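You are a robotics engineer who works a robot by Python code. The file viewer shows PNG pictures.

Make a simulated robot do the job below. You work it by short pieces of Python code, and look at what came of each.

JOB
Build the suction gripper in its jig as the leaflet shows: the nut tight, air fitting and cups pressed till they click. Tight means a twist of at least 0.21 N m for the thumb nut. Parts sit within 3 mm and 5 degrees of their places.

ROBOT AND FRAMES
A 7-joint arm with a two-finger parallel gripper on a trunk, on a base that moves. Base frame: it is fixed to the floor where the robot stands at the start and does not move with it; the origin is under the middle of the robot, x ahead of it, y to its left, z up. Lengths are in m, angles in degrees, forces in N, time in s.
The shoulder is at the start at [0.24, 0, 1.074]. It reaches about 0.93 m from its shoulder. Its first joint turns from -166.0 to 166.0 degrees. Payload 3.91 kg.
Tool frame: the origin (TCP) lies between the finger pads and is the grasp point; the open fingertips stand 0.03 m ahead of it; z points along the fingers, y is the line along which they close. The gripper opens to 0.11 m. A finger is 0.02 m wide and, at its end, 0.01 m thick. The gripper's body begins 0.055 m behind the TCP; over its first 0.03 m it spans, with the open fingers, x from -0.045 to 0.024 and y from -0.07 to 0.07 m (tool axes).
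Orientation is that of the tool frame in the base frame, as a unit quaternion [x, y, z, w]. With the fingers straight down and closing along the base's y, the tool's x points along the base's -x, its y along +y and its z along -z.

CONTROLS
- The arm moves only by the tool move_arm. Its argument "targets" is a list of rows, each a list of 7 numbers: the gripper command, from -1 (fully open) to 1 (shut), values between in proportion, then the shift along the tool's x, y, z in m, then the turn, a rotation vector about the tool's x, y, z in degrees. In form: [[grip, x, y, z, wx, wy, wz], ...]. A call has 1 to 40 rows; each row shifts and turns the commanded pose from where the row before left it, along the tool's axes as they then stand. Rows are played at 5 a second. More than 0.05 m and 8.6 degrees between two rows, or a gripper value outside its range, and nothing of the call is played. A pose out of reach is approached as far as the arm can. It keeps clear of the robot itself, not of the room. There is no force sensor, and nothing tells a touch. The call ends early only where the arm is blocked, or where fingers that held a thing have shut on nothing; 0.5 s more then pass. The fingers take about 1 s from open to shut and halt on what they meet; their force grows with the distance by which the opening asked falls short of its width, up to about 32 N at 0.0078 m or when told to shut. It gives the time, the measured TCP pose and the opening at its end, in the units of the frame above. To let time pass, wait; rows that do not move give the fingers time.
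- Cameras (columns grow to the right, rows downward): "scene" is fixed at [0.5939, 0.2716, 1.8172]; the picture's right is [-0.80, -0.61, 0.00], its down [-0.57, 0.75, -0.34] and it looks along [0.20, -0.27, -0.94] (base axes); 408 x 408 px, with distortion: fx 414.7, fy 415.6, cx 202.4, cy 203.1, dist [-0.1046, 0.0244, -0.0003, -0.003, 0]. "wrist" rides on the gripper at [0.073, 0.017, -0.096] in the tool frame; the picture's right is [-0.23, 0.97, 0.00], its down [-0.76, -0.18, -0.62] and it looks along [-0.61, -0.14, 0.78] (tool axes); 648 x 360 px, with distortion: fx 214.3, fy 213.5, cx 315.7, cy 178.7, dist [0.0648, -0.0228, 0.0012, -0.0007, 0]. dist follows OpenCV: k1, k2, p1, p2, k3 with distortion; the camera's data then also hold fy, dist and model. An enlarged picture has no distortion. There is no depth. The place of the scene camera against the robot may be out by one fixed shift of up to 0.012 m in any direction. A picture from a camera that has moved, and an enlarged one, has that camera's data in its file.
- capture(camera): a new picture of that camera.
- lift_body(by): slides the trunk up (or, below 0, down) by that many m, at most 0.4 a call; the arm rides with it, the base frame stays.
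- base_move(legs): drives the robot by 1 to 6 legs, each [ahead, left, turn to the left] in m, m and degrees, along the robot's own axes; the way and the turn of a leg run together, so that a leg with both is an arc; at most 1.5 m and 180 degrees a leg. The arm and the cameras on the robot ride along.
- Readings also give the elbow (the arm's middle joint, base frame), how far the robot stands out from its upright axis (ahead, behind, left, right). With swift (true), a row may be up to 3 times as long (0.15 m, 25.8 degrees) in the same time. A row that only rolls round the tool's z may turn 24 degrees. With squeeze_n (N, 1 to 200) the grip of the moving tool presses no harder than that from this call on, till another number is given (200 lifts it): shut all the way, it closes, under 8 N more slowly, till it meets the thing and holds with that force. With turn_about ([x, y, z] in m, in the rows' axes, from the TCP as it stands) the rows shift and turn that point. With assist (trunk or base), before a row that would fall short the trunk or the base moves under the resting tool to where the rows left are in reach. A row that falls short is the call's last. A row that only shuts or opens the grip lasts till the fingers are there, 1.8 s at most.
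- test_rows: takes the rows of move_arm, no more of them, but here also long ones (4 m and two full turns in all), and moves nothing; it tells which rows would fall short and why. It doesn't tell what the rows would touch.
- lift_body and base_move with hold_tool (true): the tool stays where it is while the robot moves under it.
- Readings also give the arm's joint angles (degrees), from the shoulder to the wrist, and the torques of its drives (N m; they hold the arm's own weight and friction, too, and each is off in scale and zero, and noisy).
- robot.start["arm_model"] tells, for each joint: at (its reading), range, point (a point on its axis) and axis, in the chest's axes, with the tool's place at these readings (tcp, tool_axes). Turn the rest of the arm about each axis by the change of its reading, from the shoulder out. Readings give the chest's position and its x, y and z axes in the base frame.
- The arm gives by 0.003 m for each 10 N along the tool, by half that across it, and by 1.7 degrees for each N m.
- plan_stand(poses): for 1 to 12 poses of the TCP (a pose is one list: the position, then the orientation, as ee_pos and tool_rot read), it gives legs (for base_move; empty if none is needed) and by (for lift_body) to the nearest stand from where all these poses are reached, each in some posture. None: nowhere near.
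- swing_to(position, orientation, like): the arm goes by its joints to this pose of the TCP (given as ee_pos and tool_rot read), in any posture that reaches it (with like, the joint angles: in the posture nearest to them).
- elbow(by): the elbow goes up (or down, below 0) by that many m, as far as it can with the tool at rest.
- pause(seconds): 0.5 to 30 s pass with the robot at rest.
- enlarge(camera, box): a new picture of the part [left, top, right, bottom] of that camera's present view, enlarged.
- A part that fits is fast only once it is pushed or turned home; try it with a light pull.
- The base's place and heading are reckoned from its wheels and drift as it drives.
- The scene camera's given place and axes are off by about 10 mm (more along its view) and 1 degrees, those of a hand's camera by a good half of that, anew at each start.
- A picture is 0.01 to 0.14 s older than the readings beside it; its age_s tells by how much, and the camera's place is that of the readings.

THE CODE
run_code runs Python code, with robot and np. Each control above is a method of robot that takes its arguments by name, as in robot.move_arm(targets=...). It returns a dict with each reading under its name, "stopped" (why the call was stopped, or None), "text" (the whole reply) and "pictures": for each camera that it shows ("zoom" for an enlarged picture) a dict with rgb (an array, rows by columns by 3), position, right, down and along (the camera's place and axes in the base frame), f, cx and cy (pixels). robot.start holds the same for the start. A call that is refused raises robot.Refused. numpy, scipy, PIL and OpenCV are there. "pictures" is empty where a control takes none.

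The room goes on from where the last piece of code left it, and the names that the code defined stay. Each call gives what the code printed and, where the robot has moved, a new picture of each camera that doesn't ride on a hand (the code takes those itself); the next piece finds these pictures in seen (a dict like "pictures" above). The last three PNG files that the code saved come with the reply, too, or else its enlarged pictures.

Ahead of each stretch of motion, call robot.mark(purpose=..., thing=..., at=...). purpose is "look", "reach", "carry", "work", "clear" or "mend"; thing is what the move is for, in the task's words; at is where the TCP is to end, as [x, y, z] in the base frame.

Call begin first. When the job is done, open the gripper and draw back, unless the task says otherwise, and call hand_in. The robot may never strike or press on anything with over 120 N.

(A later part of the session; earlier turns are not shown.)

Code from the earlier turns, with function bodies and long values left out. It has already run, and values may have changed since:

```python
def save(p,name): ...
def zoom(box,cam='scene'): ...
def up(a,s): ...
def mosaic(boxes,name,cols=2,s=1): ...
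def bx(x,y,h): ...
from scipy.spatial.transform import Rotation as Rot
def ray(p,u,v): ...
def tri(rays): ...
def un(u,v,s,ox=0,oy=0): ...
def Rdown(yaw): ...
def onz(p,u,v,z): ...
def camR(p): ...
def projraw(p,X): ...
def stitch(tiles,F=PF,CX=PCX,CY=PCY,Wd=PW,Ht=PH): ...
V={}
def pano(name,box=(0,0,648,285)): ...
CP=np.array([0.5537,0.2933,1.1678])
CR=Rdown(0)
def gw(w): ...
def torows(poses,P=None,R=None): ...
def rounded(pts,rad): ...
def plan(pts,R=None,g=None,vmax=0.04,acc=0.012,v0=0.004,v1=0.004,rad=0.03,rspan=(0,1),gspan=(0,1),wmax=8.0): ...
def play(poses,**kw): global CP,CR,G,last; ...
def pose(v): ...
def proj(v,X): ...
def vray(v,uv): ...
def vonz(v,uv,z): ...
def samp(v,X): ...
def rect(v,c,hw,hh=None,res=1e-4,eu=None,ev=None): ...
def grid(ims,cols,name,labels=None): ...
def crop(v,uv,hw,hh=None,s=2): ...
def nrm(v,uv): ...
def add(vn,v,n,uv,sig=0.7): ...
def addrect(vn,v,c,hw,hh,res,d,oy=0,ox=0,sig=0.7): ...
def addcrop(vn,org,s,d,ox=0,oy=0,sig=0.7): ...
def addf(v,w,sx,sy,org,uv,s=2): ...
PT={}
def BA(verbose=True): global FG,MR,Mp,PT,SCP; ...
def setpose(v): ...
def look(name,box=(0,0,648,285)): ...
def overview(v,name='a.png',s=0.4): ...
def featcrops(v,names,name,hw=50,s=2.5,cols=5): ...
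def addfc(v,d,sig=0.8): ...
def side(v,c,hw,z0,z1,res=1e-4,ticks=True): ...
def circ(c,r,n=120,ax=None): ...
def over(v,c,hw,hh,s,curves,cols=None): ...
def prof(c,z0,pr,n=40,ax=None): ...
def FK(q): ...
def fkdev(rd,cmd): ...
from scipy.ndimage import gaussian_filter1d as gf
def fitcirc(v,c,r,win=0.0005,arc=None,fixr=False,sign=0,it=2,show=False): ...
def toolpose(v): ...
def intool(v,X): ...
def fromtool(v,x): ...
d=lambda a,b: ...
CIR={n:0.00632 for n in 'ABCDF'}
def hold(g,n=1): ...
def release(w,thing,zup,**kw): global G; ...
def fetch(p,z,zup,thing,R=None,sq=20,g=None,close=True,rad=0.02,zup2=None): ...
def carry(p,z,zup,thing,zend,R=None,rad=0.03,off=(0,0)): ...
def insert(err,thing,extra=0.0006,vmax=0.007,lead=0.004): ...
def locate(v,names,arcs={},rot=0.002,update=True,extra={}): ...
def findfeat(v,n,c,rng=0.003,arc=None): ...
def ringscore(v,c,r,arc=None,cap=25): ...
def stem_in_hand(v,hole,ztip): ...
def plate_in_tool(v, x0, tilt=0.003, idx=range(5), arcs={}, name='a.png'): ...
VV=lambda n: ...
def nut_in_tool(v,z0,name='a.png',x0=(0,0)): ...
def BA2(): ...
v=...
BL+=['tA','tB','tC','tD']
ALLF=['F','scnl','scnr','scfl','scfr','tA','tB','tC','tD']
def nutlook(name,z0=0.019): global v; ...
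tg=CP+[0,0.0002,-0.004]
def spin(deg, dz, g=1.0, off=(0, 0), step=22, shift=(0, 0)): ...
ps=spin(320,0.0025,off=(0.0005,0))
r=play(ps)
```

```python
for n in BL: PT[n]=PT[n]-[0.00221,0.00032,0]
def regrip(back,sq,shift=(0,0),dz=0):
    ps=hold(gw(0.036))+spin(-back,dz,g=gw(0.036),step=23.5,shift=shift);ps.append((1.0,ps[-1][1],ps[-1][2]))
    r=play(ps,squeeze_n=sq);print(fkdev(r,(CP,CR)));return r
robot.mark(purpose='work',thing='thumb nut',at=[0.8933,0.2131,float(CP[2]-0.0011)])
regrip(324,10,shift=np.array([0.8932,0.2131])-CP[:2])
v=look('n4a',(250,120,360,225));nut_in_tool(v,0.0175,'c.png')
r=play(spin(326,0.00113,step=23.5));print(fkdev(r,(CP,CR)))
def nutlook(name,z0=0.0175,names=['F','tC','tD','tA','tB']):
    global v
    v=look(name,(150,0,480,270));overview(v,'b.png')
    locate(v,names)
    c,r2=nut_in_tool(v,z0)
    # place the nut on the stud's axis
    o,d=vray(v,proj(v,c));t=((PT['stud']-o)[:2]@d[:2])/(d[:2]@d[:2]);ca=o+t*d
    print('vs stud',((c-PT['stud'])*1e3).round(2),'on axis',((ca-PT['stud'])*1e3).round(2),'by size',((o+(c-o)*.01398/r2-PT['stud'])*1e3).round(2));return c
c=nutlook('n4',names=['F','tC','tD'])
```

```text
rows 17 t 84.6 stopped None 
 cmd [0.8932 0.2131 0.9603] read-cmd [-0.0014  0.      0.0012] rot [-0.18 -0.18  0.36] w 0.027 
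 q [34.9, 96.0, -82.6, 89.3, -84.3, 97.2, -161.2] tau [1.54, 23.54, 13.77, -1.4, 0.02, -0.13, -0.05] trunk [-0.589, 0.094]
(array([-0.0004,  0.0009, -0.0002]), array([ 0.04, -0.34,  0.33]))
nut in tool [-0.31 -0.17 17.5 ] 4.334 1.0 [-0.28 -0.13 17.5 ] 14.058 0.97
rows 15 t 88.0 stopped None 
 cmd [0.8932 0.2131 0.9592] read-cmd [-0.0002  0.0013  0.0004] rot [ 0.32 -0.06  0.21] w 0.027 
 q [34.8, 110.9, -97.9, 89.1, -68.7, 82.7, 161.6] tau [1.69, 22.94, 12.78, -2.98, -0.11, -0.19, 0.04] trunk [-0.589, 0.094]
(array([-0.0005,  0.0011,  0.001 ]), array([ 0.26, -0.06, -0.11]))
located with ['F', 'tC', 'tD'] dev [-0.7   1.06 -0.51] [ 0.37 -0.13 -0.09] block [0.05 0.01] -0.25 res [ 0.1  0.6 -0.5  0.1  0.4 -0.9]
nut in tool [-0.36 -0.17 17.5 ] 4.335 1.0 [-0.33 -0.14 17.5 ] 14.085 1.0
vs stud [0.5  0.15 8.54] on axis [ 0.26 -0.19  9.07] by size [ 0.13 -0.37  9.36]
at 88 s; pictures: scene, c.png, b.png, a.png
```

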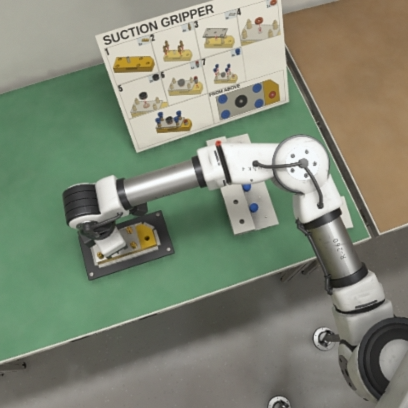

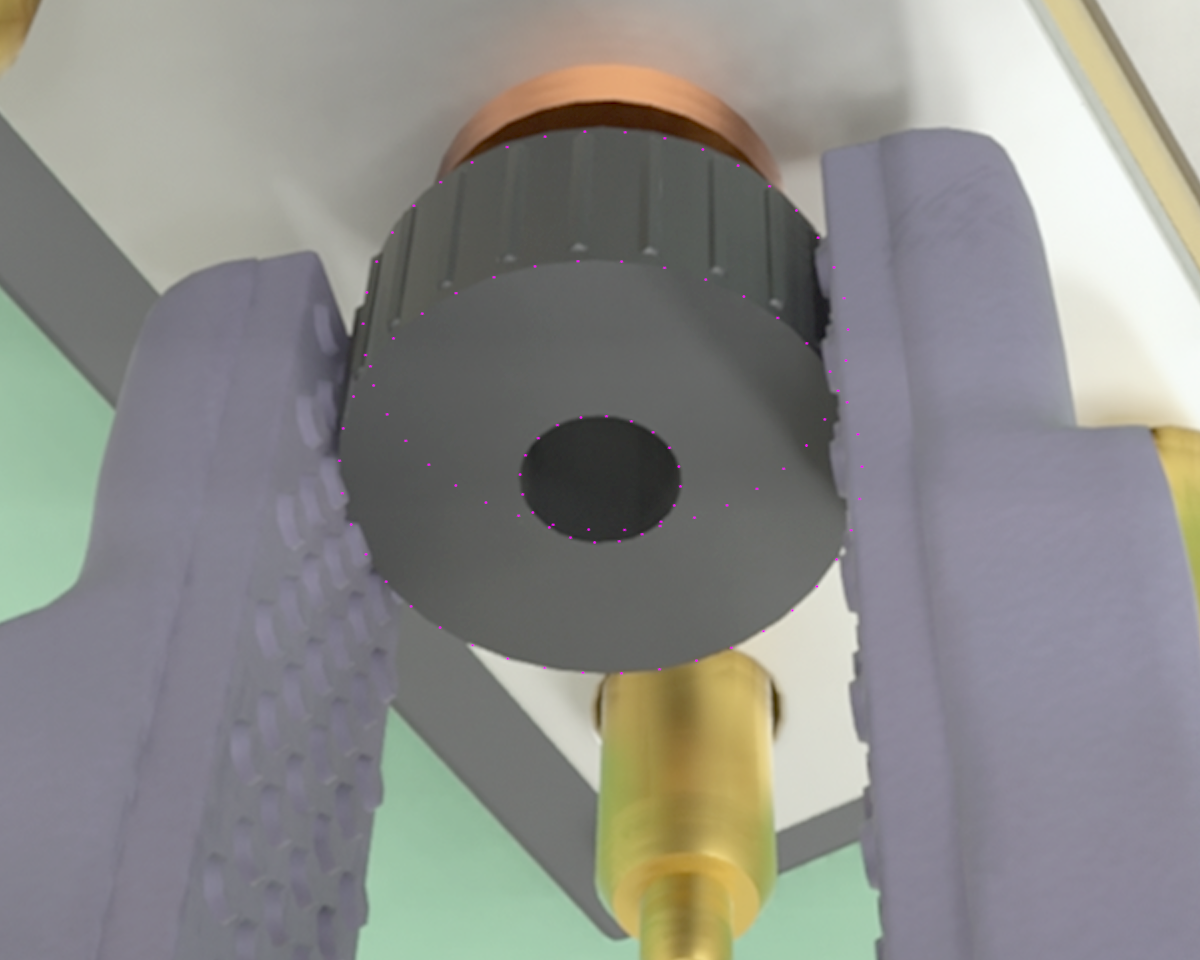

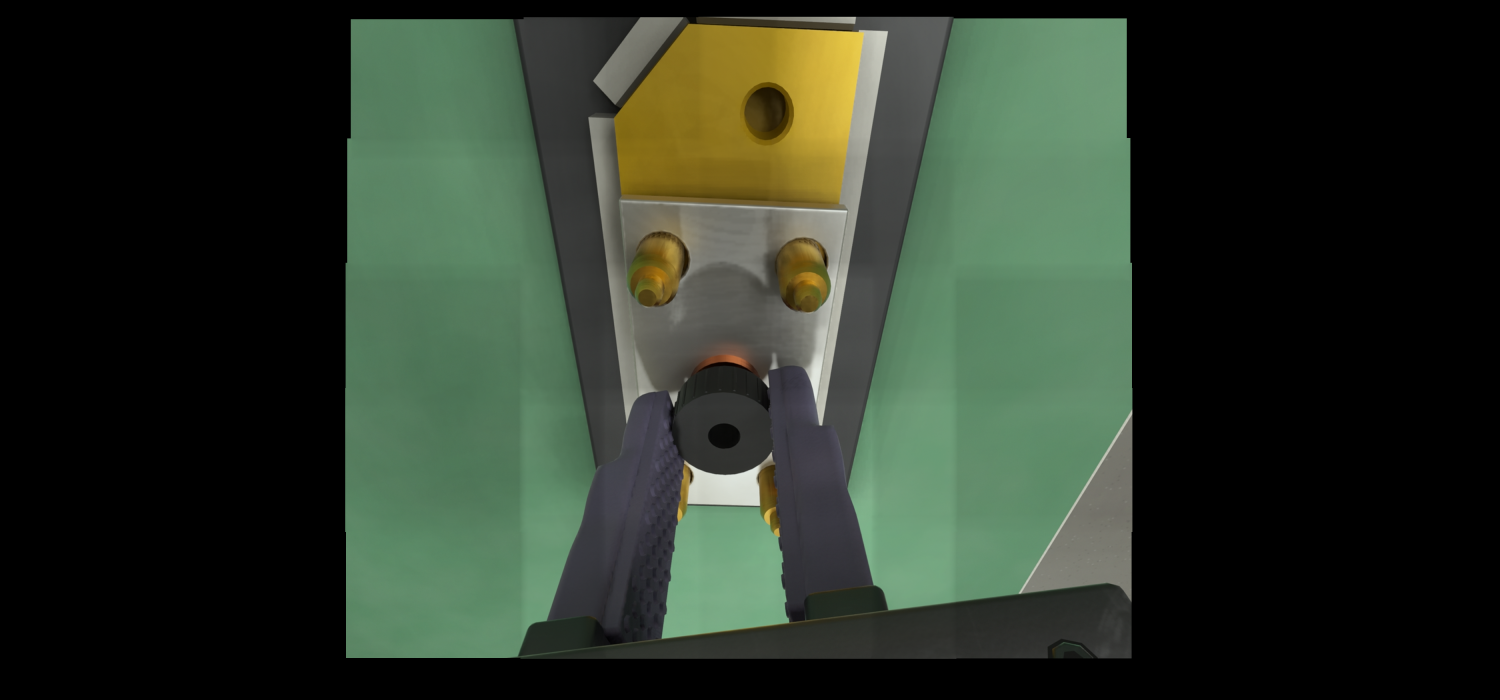

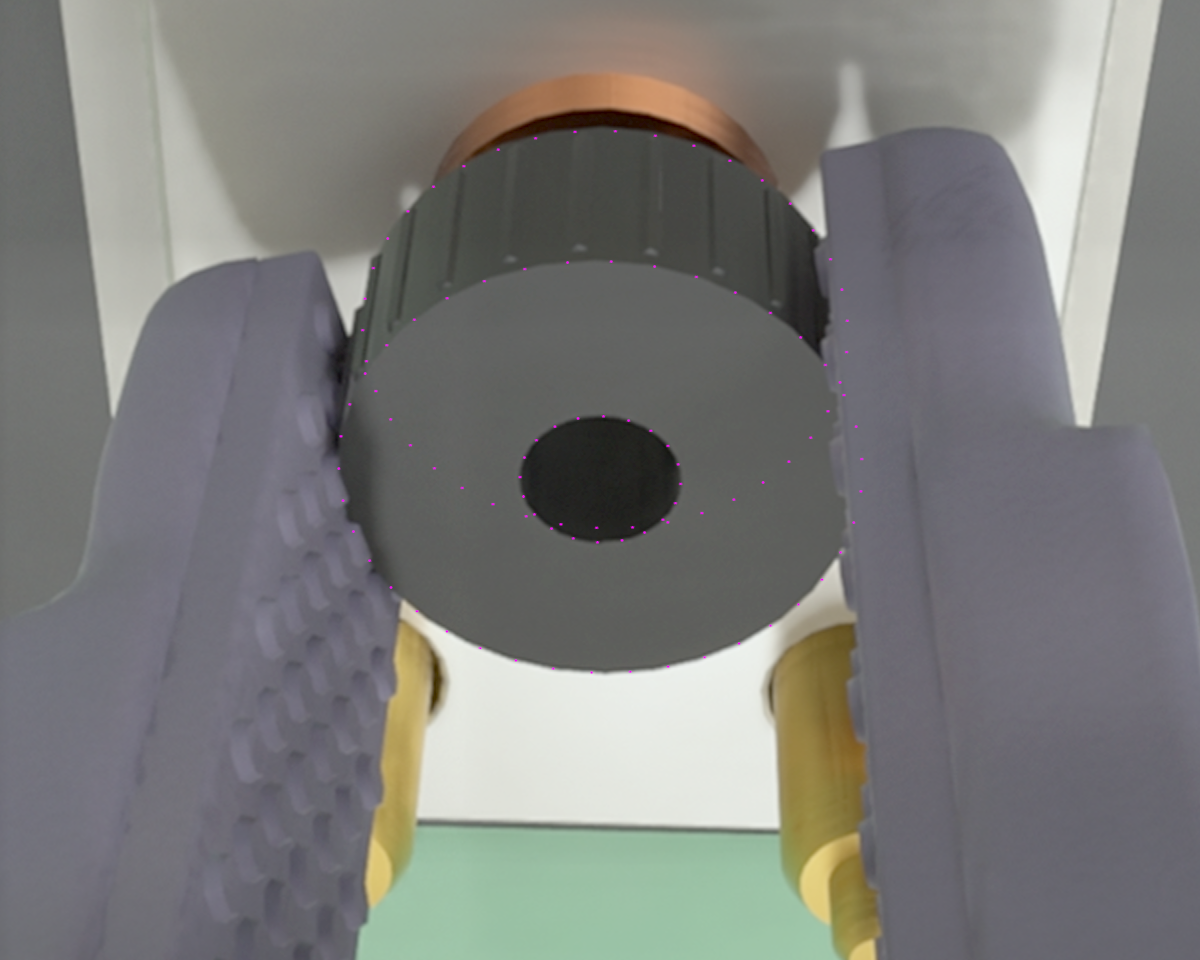

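```python
def ribs(v,z0=0.0175):
    c,rr,q=findfeat(v,'nut',fromtool(v,[0,0,z0]),0.003);ct=intool(v,c);k=rr/.0043
    th=np.radians(np.arange(-30,60,0.25));zs=np.arange(0.0003,0.0016,1e-4)
    X=fromtool(v,ct+np.stack([.0142*k*np.cos(th)[None]+0*zs[:,None],.0142*k*np.sin(th)[None]+0*zs[:,None],zs[:,None]+0*th[None]],-1))
    s=samp(v,X).astype(float).mean((0,2));s=np.maximum(s-gf(s,12),0)**2
    return round(float(np.degrees(np.angle((s*np.exp(24j*th)).sum()))/24),2)
print([(n,ribs(V[n])) for n in ('gn2','hn','n1','n2','n3','n4a','n4')])
ims=[]
for n,h in (('v3',70),('v4',90),('g2',110),('g3',130)):
    im=over(V[n],PT['nut']-[0,0,.02],h,h*.6,360/h,prof(PT['nut'],PT['nut'][2],[(-.018,.009)],24));ims.append((255*np.clip(im/60.,0,1)**0.7).astype(np.uint8))
    for hh in (.017,.018,.019): print(n,hh,[np.round(x*1e3,2) if i else np.round((x-PT['nut'])*1e3,2) for i,x in enumerate(fitcirc(V[n],PT['nut']-[0,0,hh],.009,.0012,arc=[(-50,50)],fixr=True,it=1))])
grid(ims,2,'a.png')
```

```text
[('gn2', -0.77), ('hn', -0.54), ('n1', -0.64), ('n2', -0.65), ('n3', -0.26), ('n4a', -6.3), ('n4', -5.98)]
v3 0.017 [array([  0.34,  -0.93, -17.  ]), np.float64(9.0), np.float64(500.0)]
v3 0.018 [array([  0.07,  -0.02, -18.  ]), np.float64(9.0), np.float64(764.71)]
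v3 0.019 [array([ -0.07,   1.2 , -19.  ]), np.float64(9.0), np.float64(529.41)]
v4 0.017 [array([  1.43,  -0.06, -17.  ]), np.float64(9.0), np.float64(205.88)]
v4 0.018 [array([ -0.1 ,   0.03, -18.  ]), np.float64(9.0), np.float64(705.88)]
v4 0.019 [array([ -0.24,   1.21, -19.  ]), np.float64(9.0), np.float64(500.0)]
g2 0.017 [array([ -0.01,  -1.22, -17.  ]), np.float64(9.0), np.float64(705.88)]
g2 0.018 [array([  0.08,   0.19, -18.  ]), np.float64(9.0), np.float64(735.29)]
g2 0.019 [array([ -0.18,   1.2 , -19.  ]), np.float64(9.0), np.float64(588.24)]
g3 0.017 [array([ -0.24,  -0.8 , -17.  ]), np.float64(9.0), np.float64(382.35)]
g3 0.018 [array([  0.11,   0.05, -18.  ]), np.float64(9.0), np.float64(617.65)]
g3 0.019 [array([ -1.66,   0.46, -19.  ]), np.float64(9.0), np.float64(235.29)]
at 88 s; pictures: a.png
```

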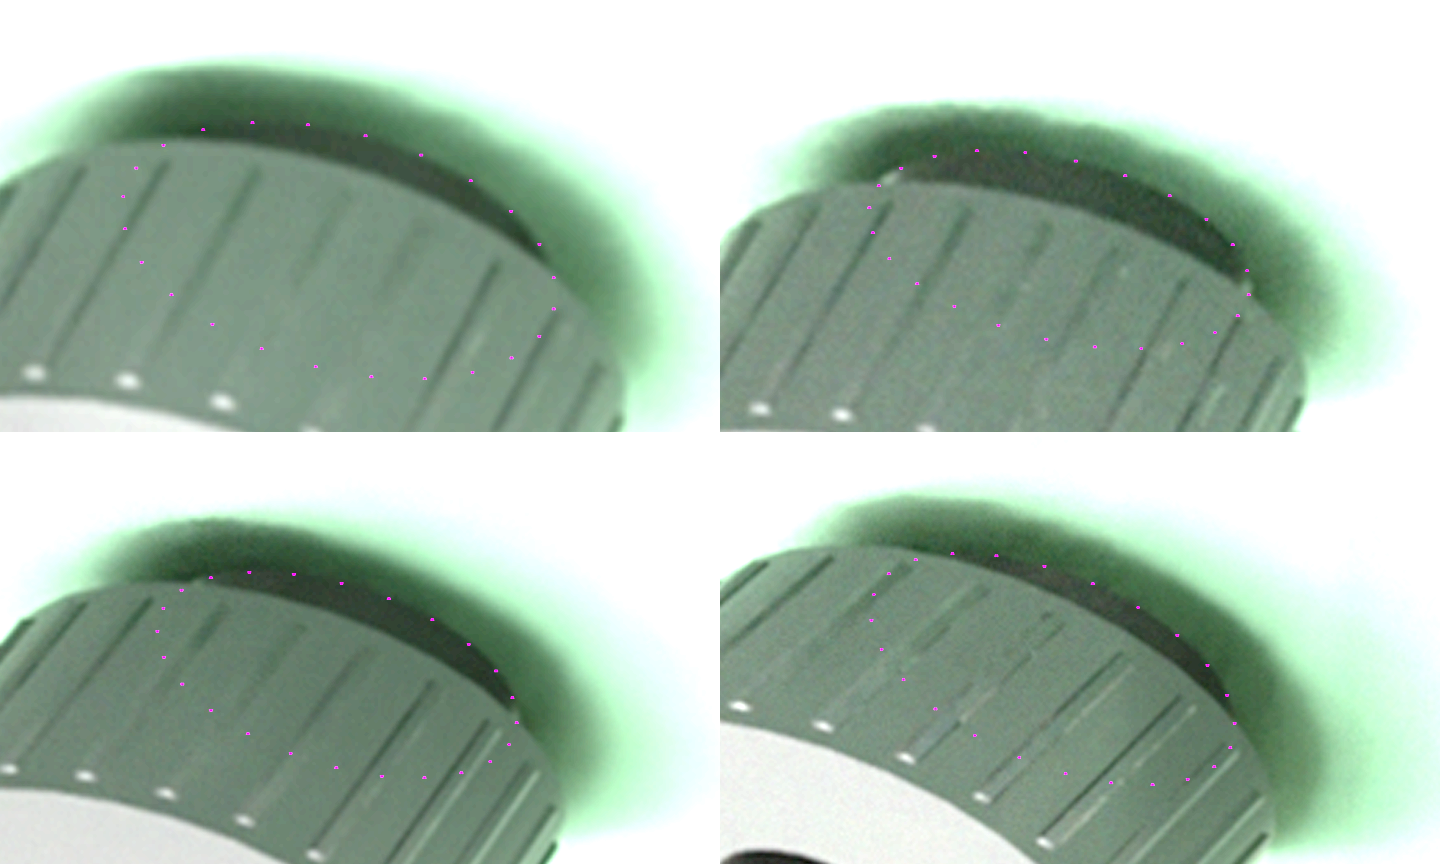

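```python
robot.mark(purpose='work',thing='thumb nut',at=(CP-[0,0,.0011]).tolist())
regrip(326,10)
v=look('n5a',(250,120,360,225));print('ribs',ribs(v))
r=play(spin(326,0.00113,step=23.5));print(fkdev(r,(CP,CR)))
c=nutlook('n5',names=['F','tC','tD']);print('ribs',ribs(v))
```

```text
rows 17 t 93.2 stopped None 
 cmd [0.8932 0.2131 0.9592] read-cmd [-0.0015  0.0012  0.0013] rot [-0.04 -0.25  0.36] w 0.0272 
 q [34.9, 96.0, -82.6, 89.4, -84.3, 97.4, -161.0] tau [1.13, 23.4, 13.43, -1.31, 0.11, -0.18, -0.02] trunk [-0.589, 0.094]
(array([-0.0013,  0.0006,  0.0009]), array([-0.14, -0.23,  0.23]))
ribs 5.07
rows 15 t 96.7 stopped None 
 cmd [0.8932 0.2131 0.958 ] read-cmd [-0.0013  0.0011  0.0007] rot [-0.12 -0.23 -0.11] w 0.0272 
 q [34.7, 110.7, -98.0, 89.2, -69.2, 82.9, 162.0] tau [-0.35, 21.2, 14.27, -2.85, 0.83, -0.83, 0.11] trunk [-0.589, 0.094]
(array([-0.0006,  0.0005, -0.0002]), array([-0.19, -0.08, -0.29]))
located with ['F', 'tC', 'tD'] dev [-1.    0.52 -0.58] [-0.08 -0.16 -0.28] block [ 0.09 -0.01] -0.06 res [ 0.   0.6 -0.7 -0.   0.7 -0.5]
nut in tool [-1.21 -0.21 17.5 ] 4.333 1.0 [-1.17 -0.19 17.5 ] 14.087 1.0
vs stud [0.45 0.27 7.33] on axis [ 0.17 -0.12  7.94] by size [ 0.06 -0.27  8.17]
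ribs 5.03
at 97 s; pictures: scene, b.png, a.png
```

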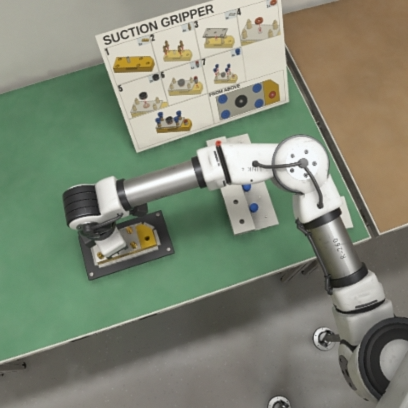

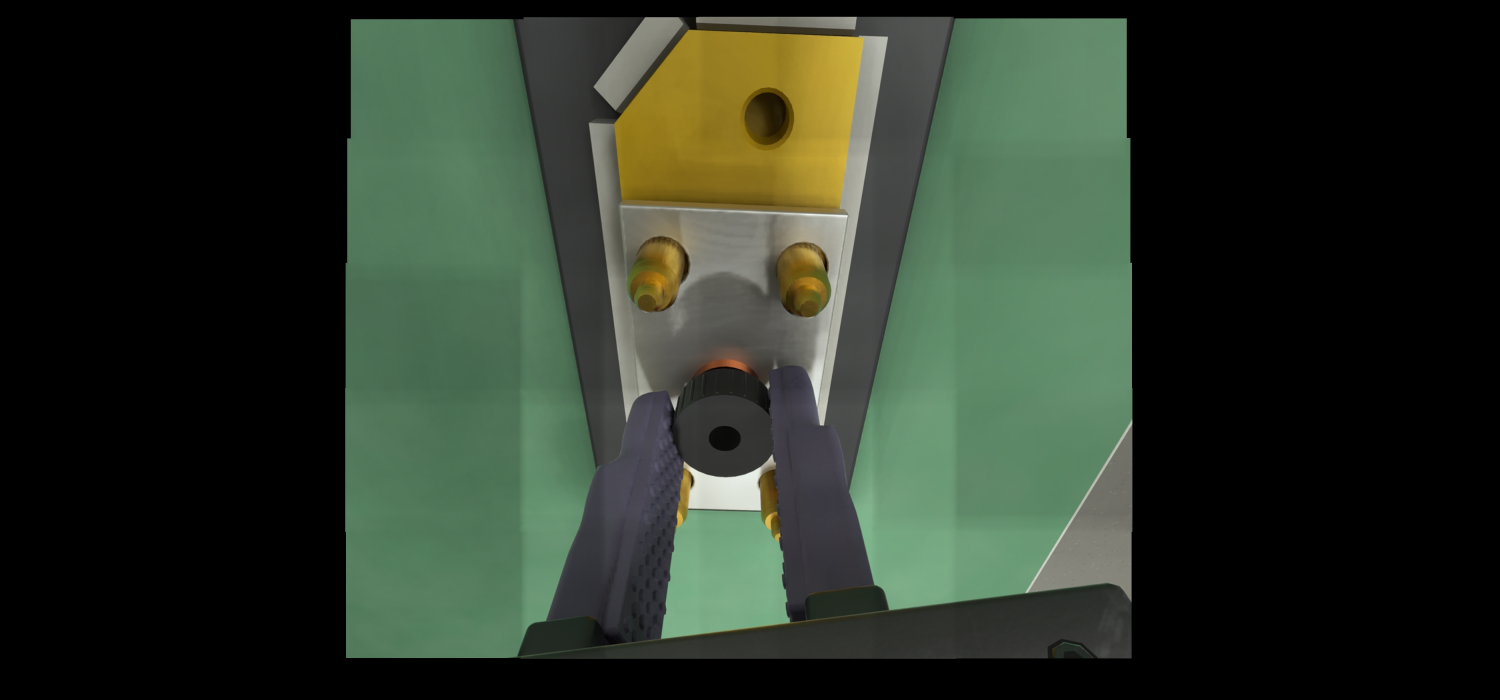

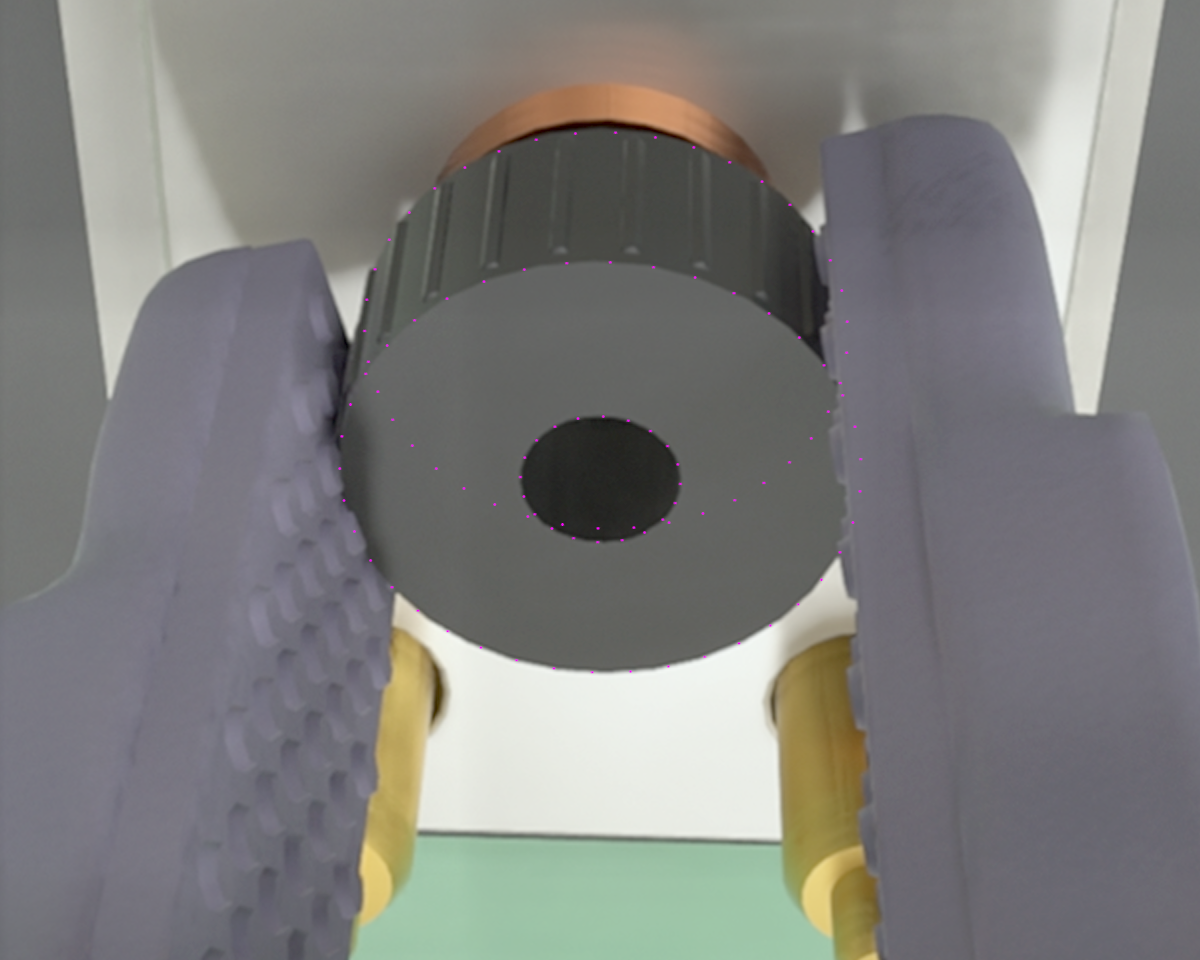

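```python
def nutoff(v):
    c,r2=nut_in_tool(v,0.0175,'c.png');o=v['o'];x=intool(v,o+(c-o)*.0140/r2);print('nut',(x*1e3).round(2),'ribs',ribs(v));return x
robot.mark(purpose='work',thing='thumb nut',at=(CP-[0,0,.0011]).tolist())
regrip(326,10,dz=-0.0005)
v=look('n6a',(250,120,360,225));x=nutoff(v)
r=play(spin(326,0.00113,step=23.5,off=(np.clip(x[0],-.001,.001),0)));print(fkdev(r,(CP,CR)))
c=nutlook('n6',names=['F','tC','tD']);print('ribs',ribs(v))
```

```text
rows 17 t 101.7 stopped None 
 cmd [0.8932 0.2131 0.9585] read-cmd [-0.0013  0.0012 -0.0001] rot [0.33 0.11 0.  ] w 0.0277 
 q [34.9, 95.5, -82.4, 89.2, -84.4, 97.4, -161.0] tau [1.63, 23.72, 13.92, -0.71, 0.0, -0.07, 0.0] trunk [-0.589, 0.094]
(array([-0.0007,  0.0008, -0.0004]), array([ 0.28, -0.  ,  0.04]))
nut in tool [-1.2  -0.21 17.5 ] 4.354 1.0 [-1.16 -0.2  17.5 ] 14.131 0.99
nut [-0.42  0.   16.48] ribs 1.09
rows 15 t 105.2 stopped None 
 cmd [0.8934 0.213  0.9574] read-cmd [-0.0003 -0.0001  0.0012] rot [ 0.07 -0.09  0.05] w 0.0276 
 q [34.8, 109.7, -97.1, 89.2, -70.2, 83.6, 162.0] tau [0.67, 23.47, 13.0, -3.46, 0.07, -0.11, 0.0] trunk [-0.589, 0.094]
(array([-0.0006,  0.001 , -0.0006]), array([-0.09, -0.09,  0.04]))
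located with ['F', 'tC', 'tD'] dev [-0.99  0.88 -1.32] [ 0.08 -0.13  0.02] block [0.09 0.03] 0.16 res [ 0.2  0.6 -0.8  0.   0.3 -0.7]
nut in tool [-1.17 -0.25 17.5 ] 4.35 1.0 [-1.14 -0.23 17.5 ] 14.132 0.99
vs stud [0.58 0.45 5.97] on axis [ 0.17 -0.12  6.85] by size [ 0.03 -0.32  7.16]
ribs 1.23
at 105 s; pictures: scene, c.png, b.png, a.png
```

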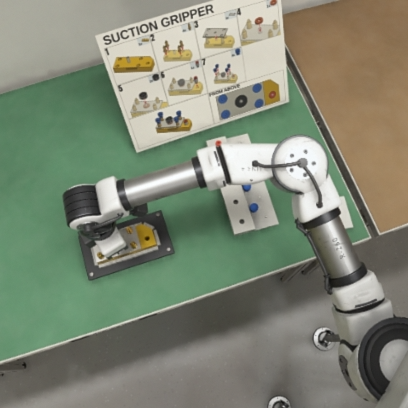

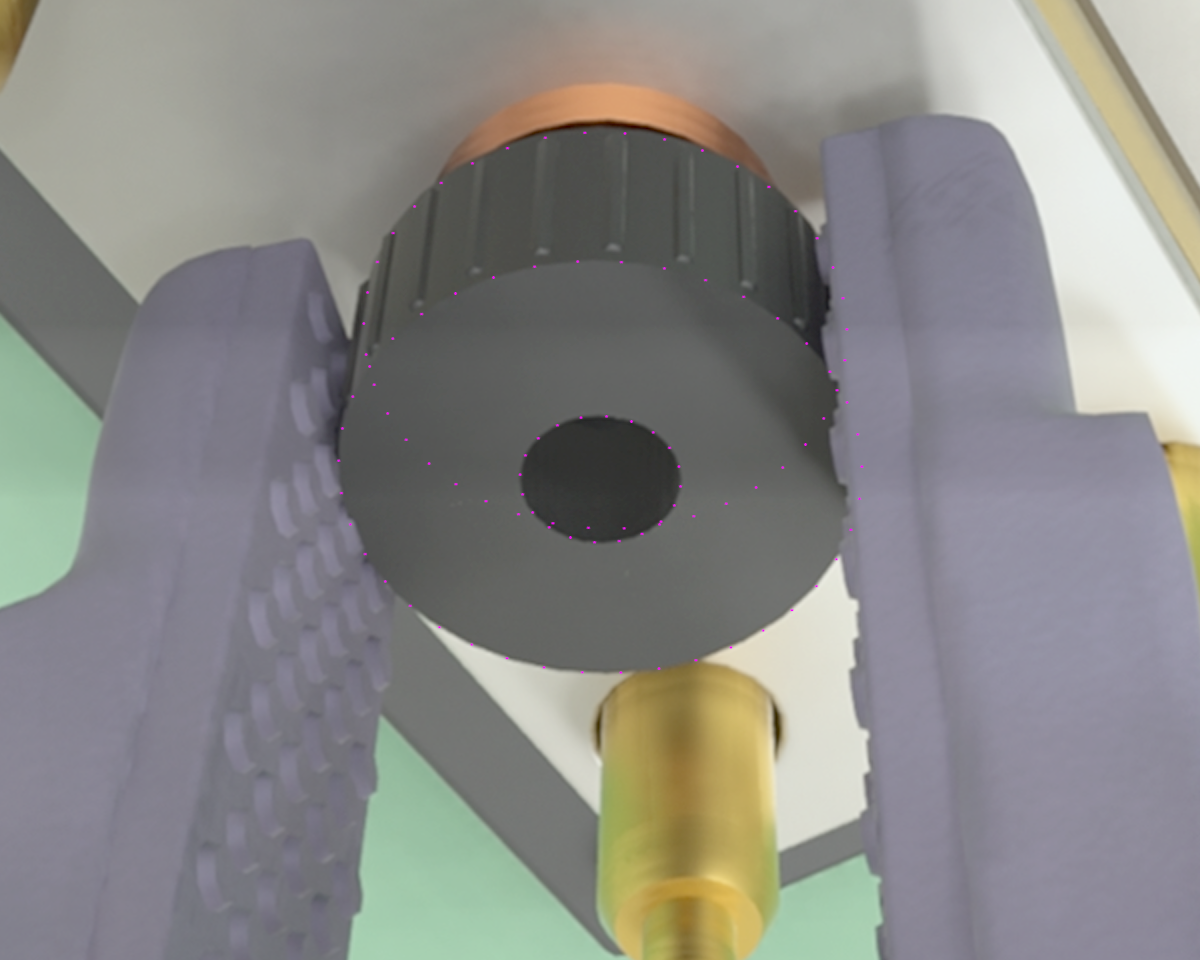

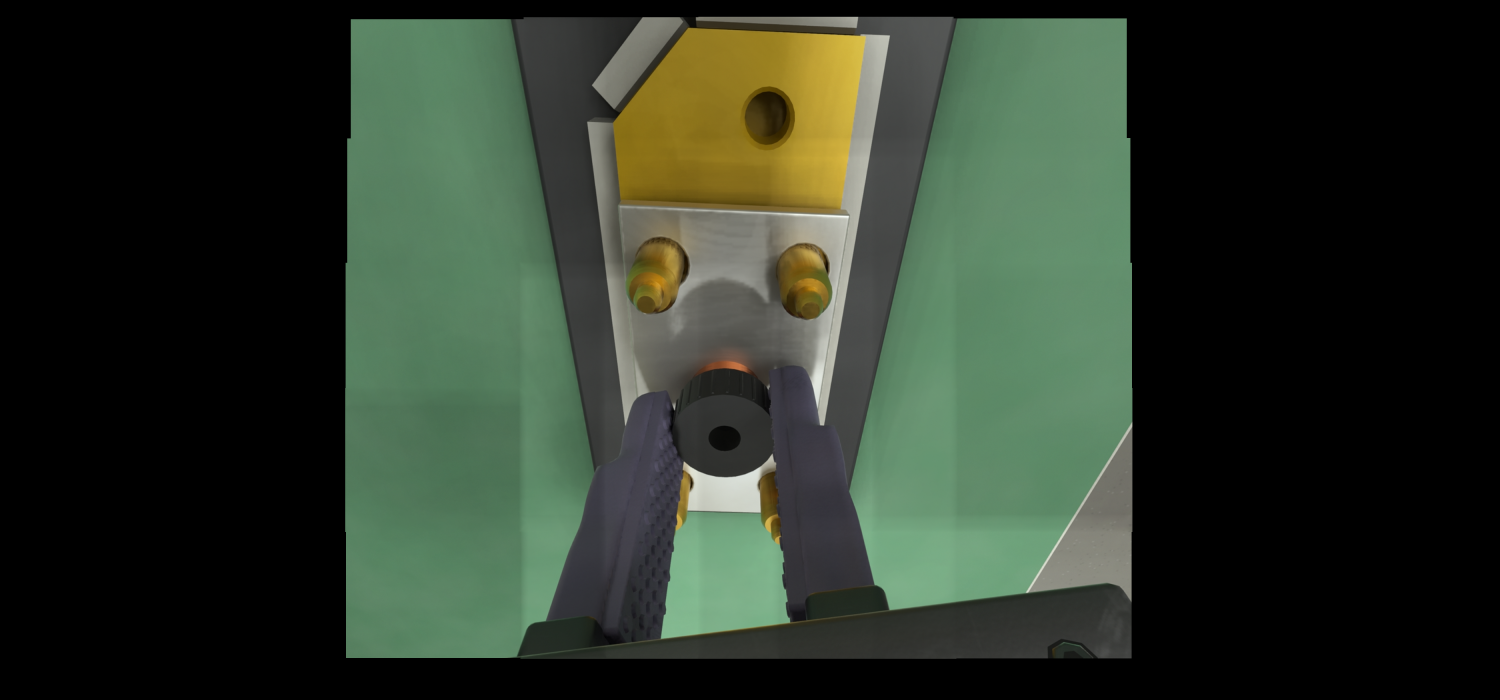

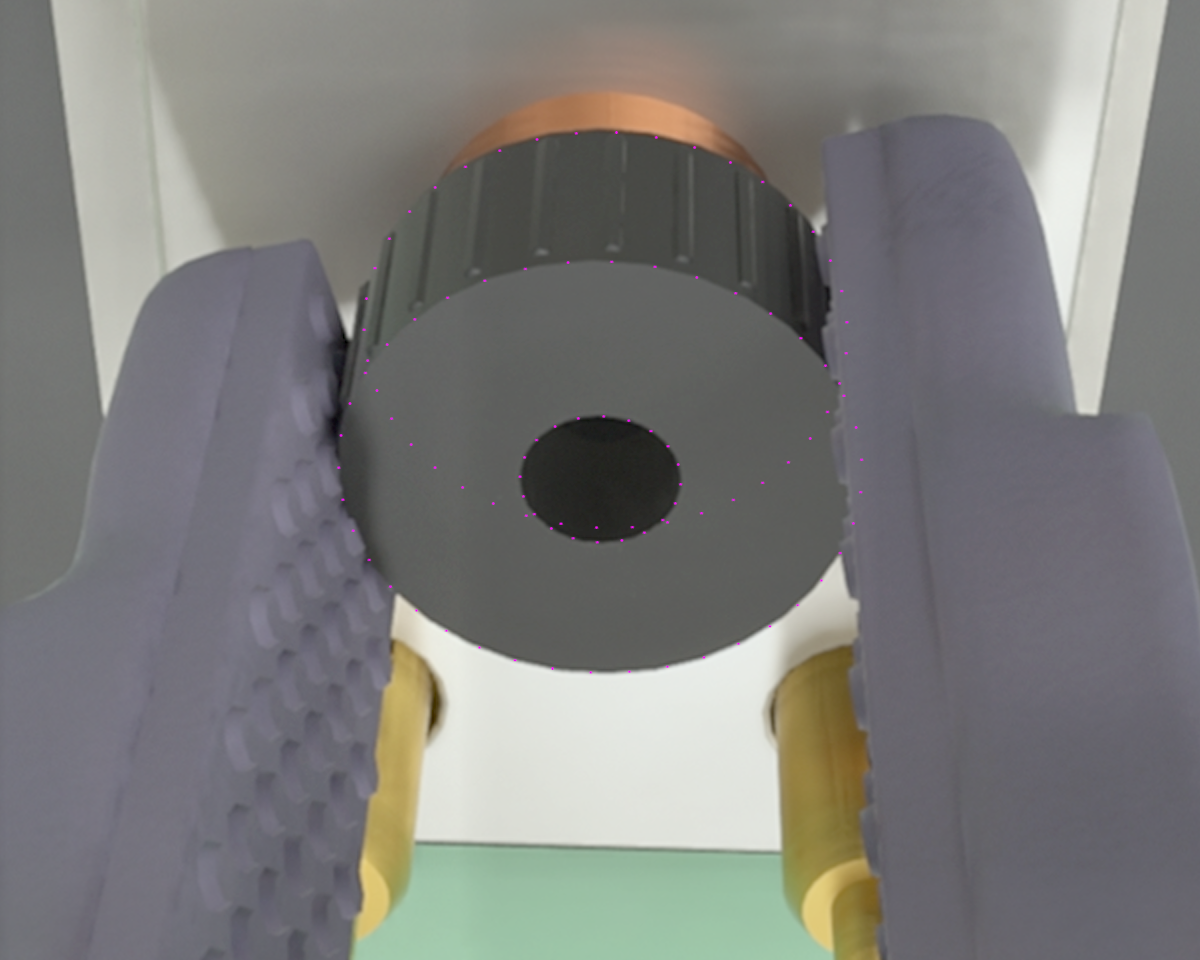

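```python
robot.mark(purpose='work',thing='thumb nut',at=(CP-[0,0,.0004]).tolist())
regrip(326,17,dz=-0.0007,shift=np.array([0.8933,0.2131])-CP[:2])
v=look('n7a',(250,120,360,225));x=nutoff(v);OFF=(float(np.clip(x[0],-.001,.001)),0);turned=0
for dg in (160,60,50,30):
    r=play(spin(dg,0.00125*dg/360,step=23.5,off=OFF));turned+=dg;print(turned,fkdev(r,(CP,CR)))
    v=look('n7_%d'%turned,(250,120,360,225));rb=ribs(v);print('ribs',rb)
    if r['stopped'] or r['joint torques'][6]>0.16 or abs(rb-ribs(V['n7a']))>0.8: break
nut_in_tool(v,0.017)
```

```text
rows 17 t 110.3 stopped None 
 cmd [0.8933 0.2131 0.9581] read-cmd [ 0.     -0.0001  0.0004] rot [0.11 0.04 0.11] w 0.027 
 q [34.8, 95.1, -82.3, 89.2, -84.8, 97.6, -161.1] tau [1.61, 23.81, 13.33, -0.65, 0.01, -0.12, -0.04] trunk [-0.589, 0.094]
(array([-0.0008,  0.0011, -0.0021]), array([0.2 , 0.06, 0.19]))
nut in tool [-0.92 -0.24 17.5 ] 4.362 1.0 [-0.88 -0.22 17.5 ] 14.145 0.97
nut [-0.06  0.   16.37] ribs -2.94
rows 8 t 112.9 stopped None 
 cmd [0.8934 0.2132 0.9576] read-cmd [ 0.      0.0005 -0.001 ] rot [-0.1  -0.05  0.05] w 0.0265 
 q [35.1, 100.0, -87.4, 89.1, -80.1, 92.9, -1.5] tau [1.4, 23.19, 13.85, -1.81, 0.05, -0.19, 0.18] trunk [-0.589, 0.094]
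160 (array([-0.0005,  0.0006, -0.0025]), array([-0.19,  0.06, -0.05]))
ribs -0.11
nut in tool [-0.56 -0.15 17.  ] 4.338 1.0 [-0.53 -0.14 17.  ] 14.083 0.99
at 113 s; pictures: scene, c.png, a.png
```

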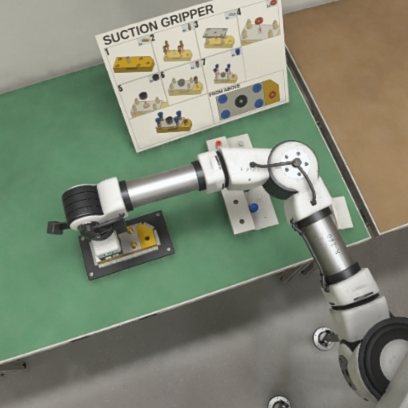

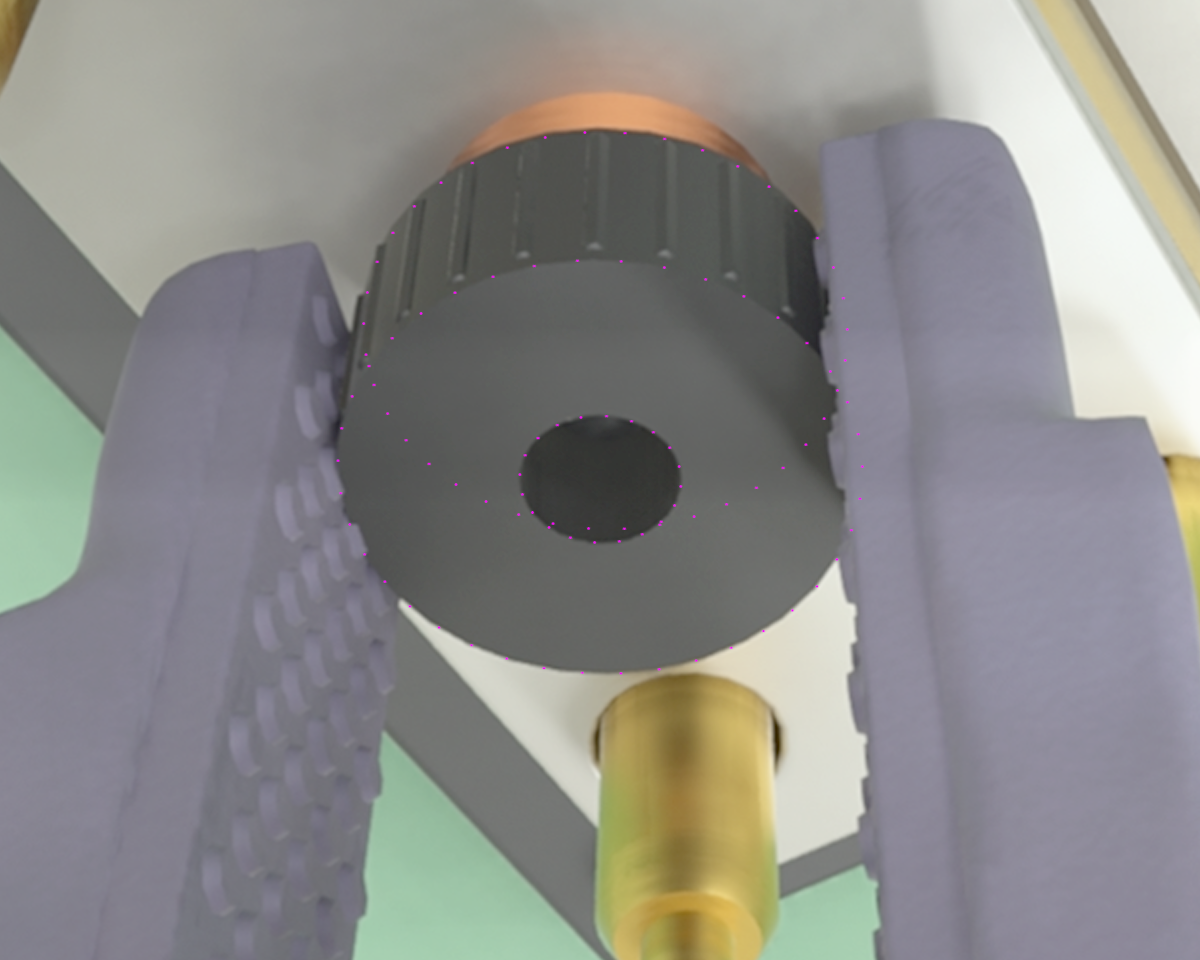

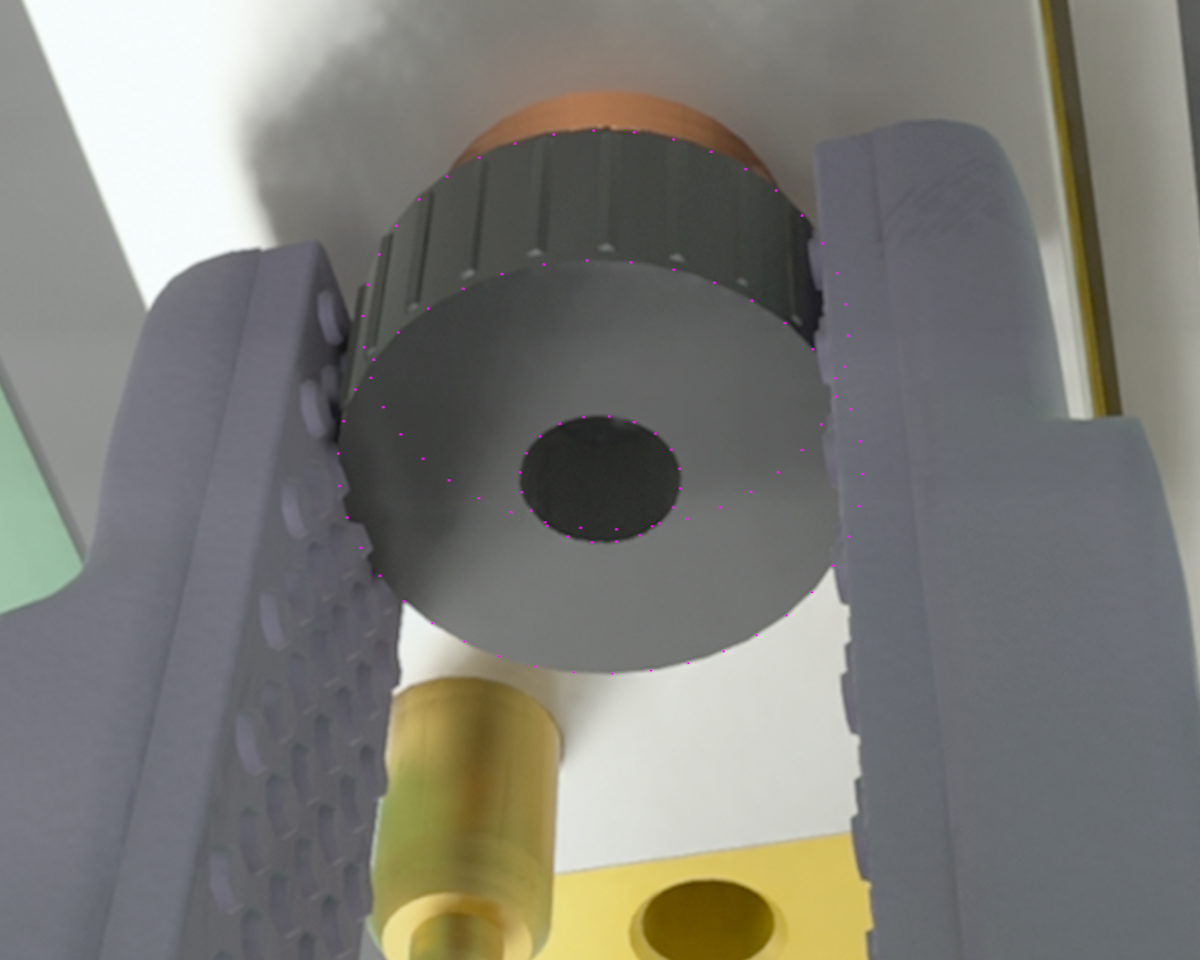

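```python
c=nutlook('n7',z0=0.0165,names=['F','tA','tB'])
for n in ('n2','n3','n4a','n4','n5a','n5','n6a','n6','n7a','n7'):
    x=V[n];c,rr,q=findfeat(x,'nut',fromtool(x,[0,0,.0175]),0.003);c2,r2,q2=fitcirc(x,c,.014,.0004,arc=[(-50,60),(130,230)]);o=x['o'];c=o+(c-o)*.014/r2
    hs=np.arange(.024,.034,2e-5);scs=[ringscore(x,c-[0,0,h],.011,[(-40,40)],cap=200) for h in hs];
    col=[samp(x,np.array([[c-[0,0,h]+.011*(o-c)*[1,1,0]/np.linalg.norm((o-c)[:2])]]))[0,0].astype(float) for h in hs];red=np.array([k[0]-k[2] for k in col]);g=gf(red,8,order=1)
    print(n,'nut top above washer bottom',round(hs[g.argmin()]*1e3,2))
```

```text
located with ['F', 'tA', 'tB'] dev [-0.62  1.01 -2.  ] [-0.08  0.04 -0.04] block [ 0.03 -0.1 ] -0.09 res [-0.1 -0.2  0.2 -0.1 -0.1  0.3]
nut in tool [-0.18 -0.05 16.5 ] 4.314 1.0 [-0.15 -0.04 16.5 ] 14.003 0.99
vs stud [ 0.08 -0.27  6.43] on axis [ 0.17 -0.19  6.57] by size [ 0.19 -0.18  6.61]
n2 nut top above washer bottom 26.46
n3 nut top above washer bottom 25.5
n4a nut top above washer bottom 25.7
n4 nut top above washer bottom 24.42
n5a nut top above washer bottom 24.4
n5 nut top above washer bottom 28.0
n6a nut top above washer bottom 27.84
n6 nut top above washer bottom 25.18
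n7a nut top above washer bottom 26.92
n7 nut top above washer bottom 25.06
at 113 s; pictures: b.png, a.png
```

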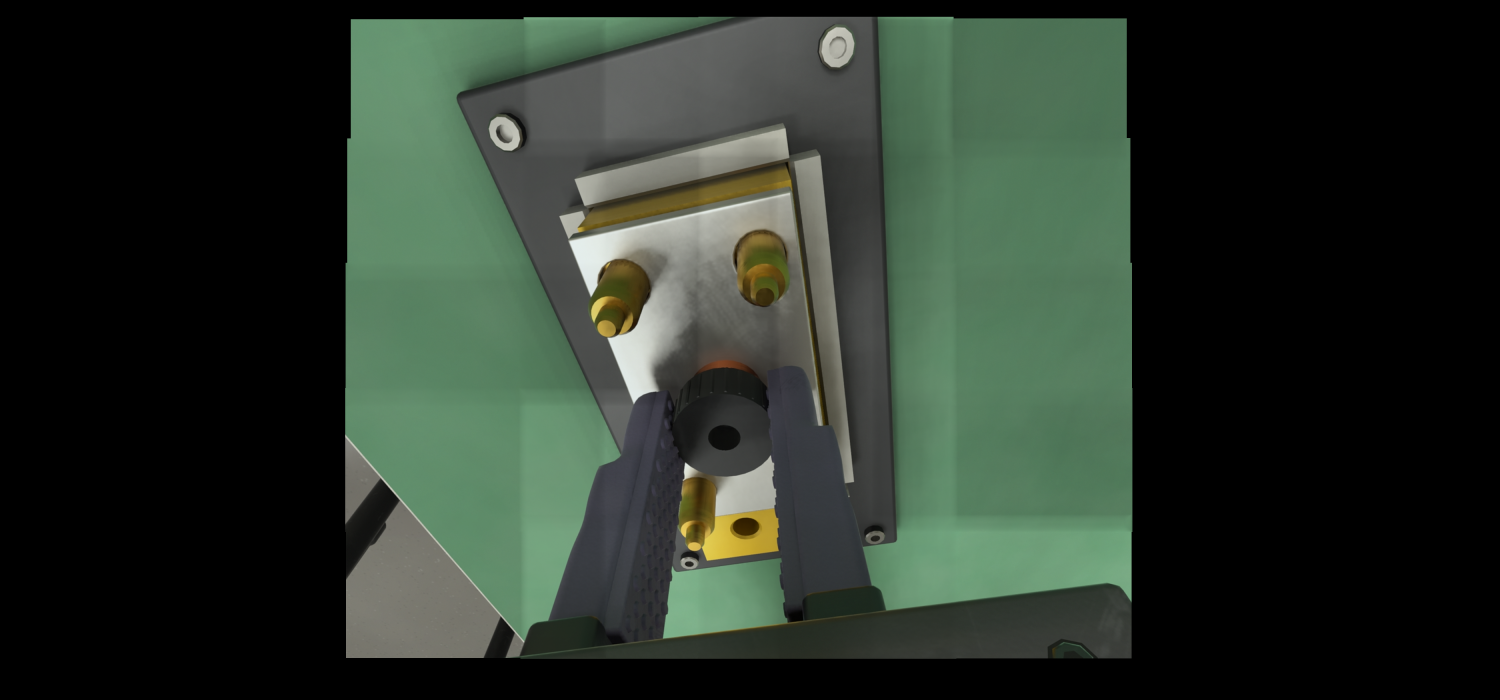

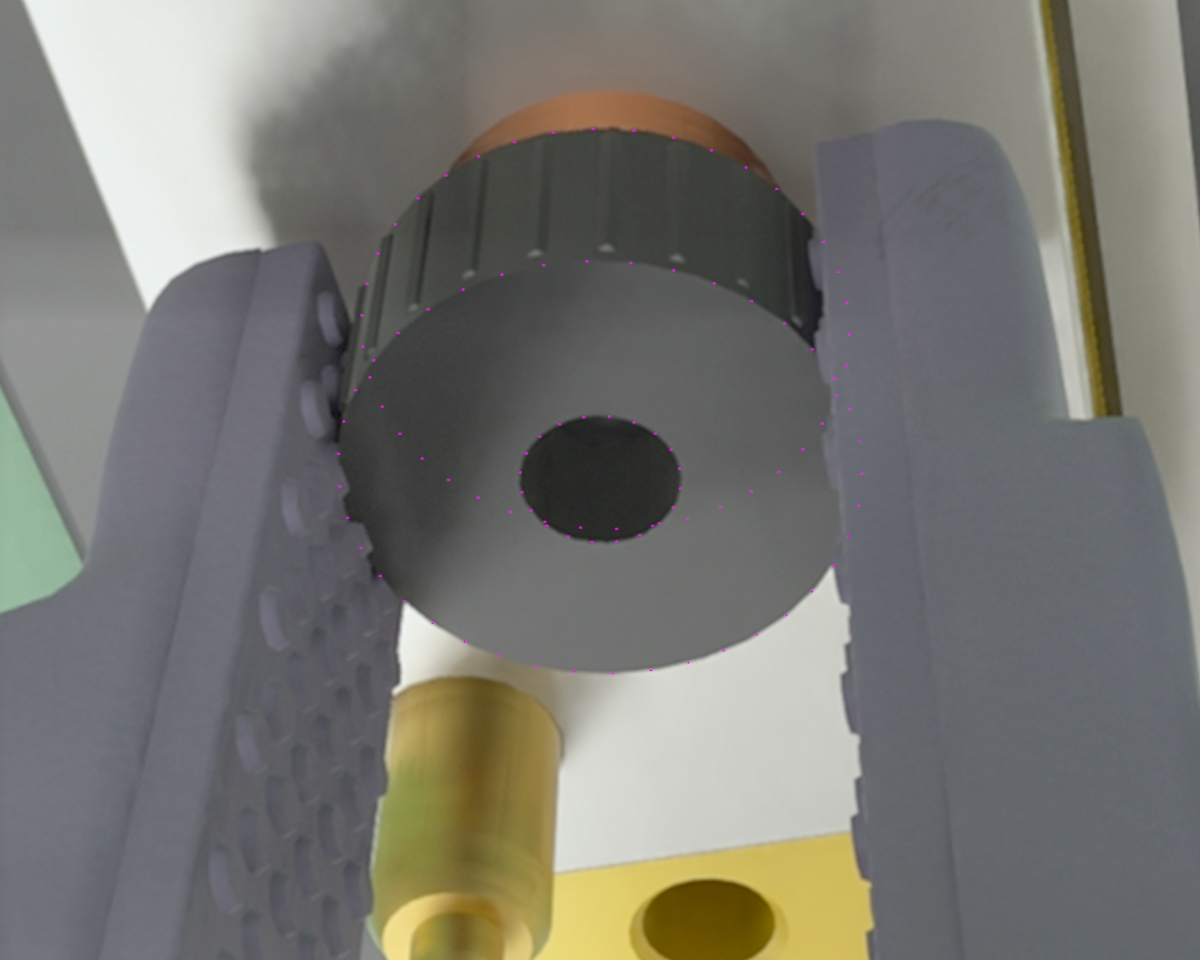

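```python
robot.mark(purpose='work',thing='thumb nut',at=CP.tolist())
r=play(hold(1.0)+spin(10,0,step=5),squeeze_n=32);print(fkdev(r,(CP,CR)))
v=look('n8',(250,120,360,225));print('ribs',ribs(v));nut_in_tool(v,0.0165)
```

```text
rows 4 t 114.1 stopped None 
 cmd [0.8934 0.2132 0.9576] read-cmd [-0.0007  0.0006 -0.0009] rot [-0.04  0.11  0.41] w 0.0265 
 q [35.1, 100.4, -87.8, 89.0, -79.7, 92.5, 7.9] tau [2.26, 23.41, 13.76, -1.75, -0.26, -0.25, 0.28] trunk [-0.589, 0.094]
(array([-0.    ,  0.0004, -0.0024]), array([-0.17,  0.04,  0.4 ]))
ribs -0.16
nut in tool [-0.18 -0.05 16.5 ] 4.316 1.0 [-0.15 -0.03 16.5 ] 14.027 0.99
at 114 s; pictures: scene, a.png
```

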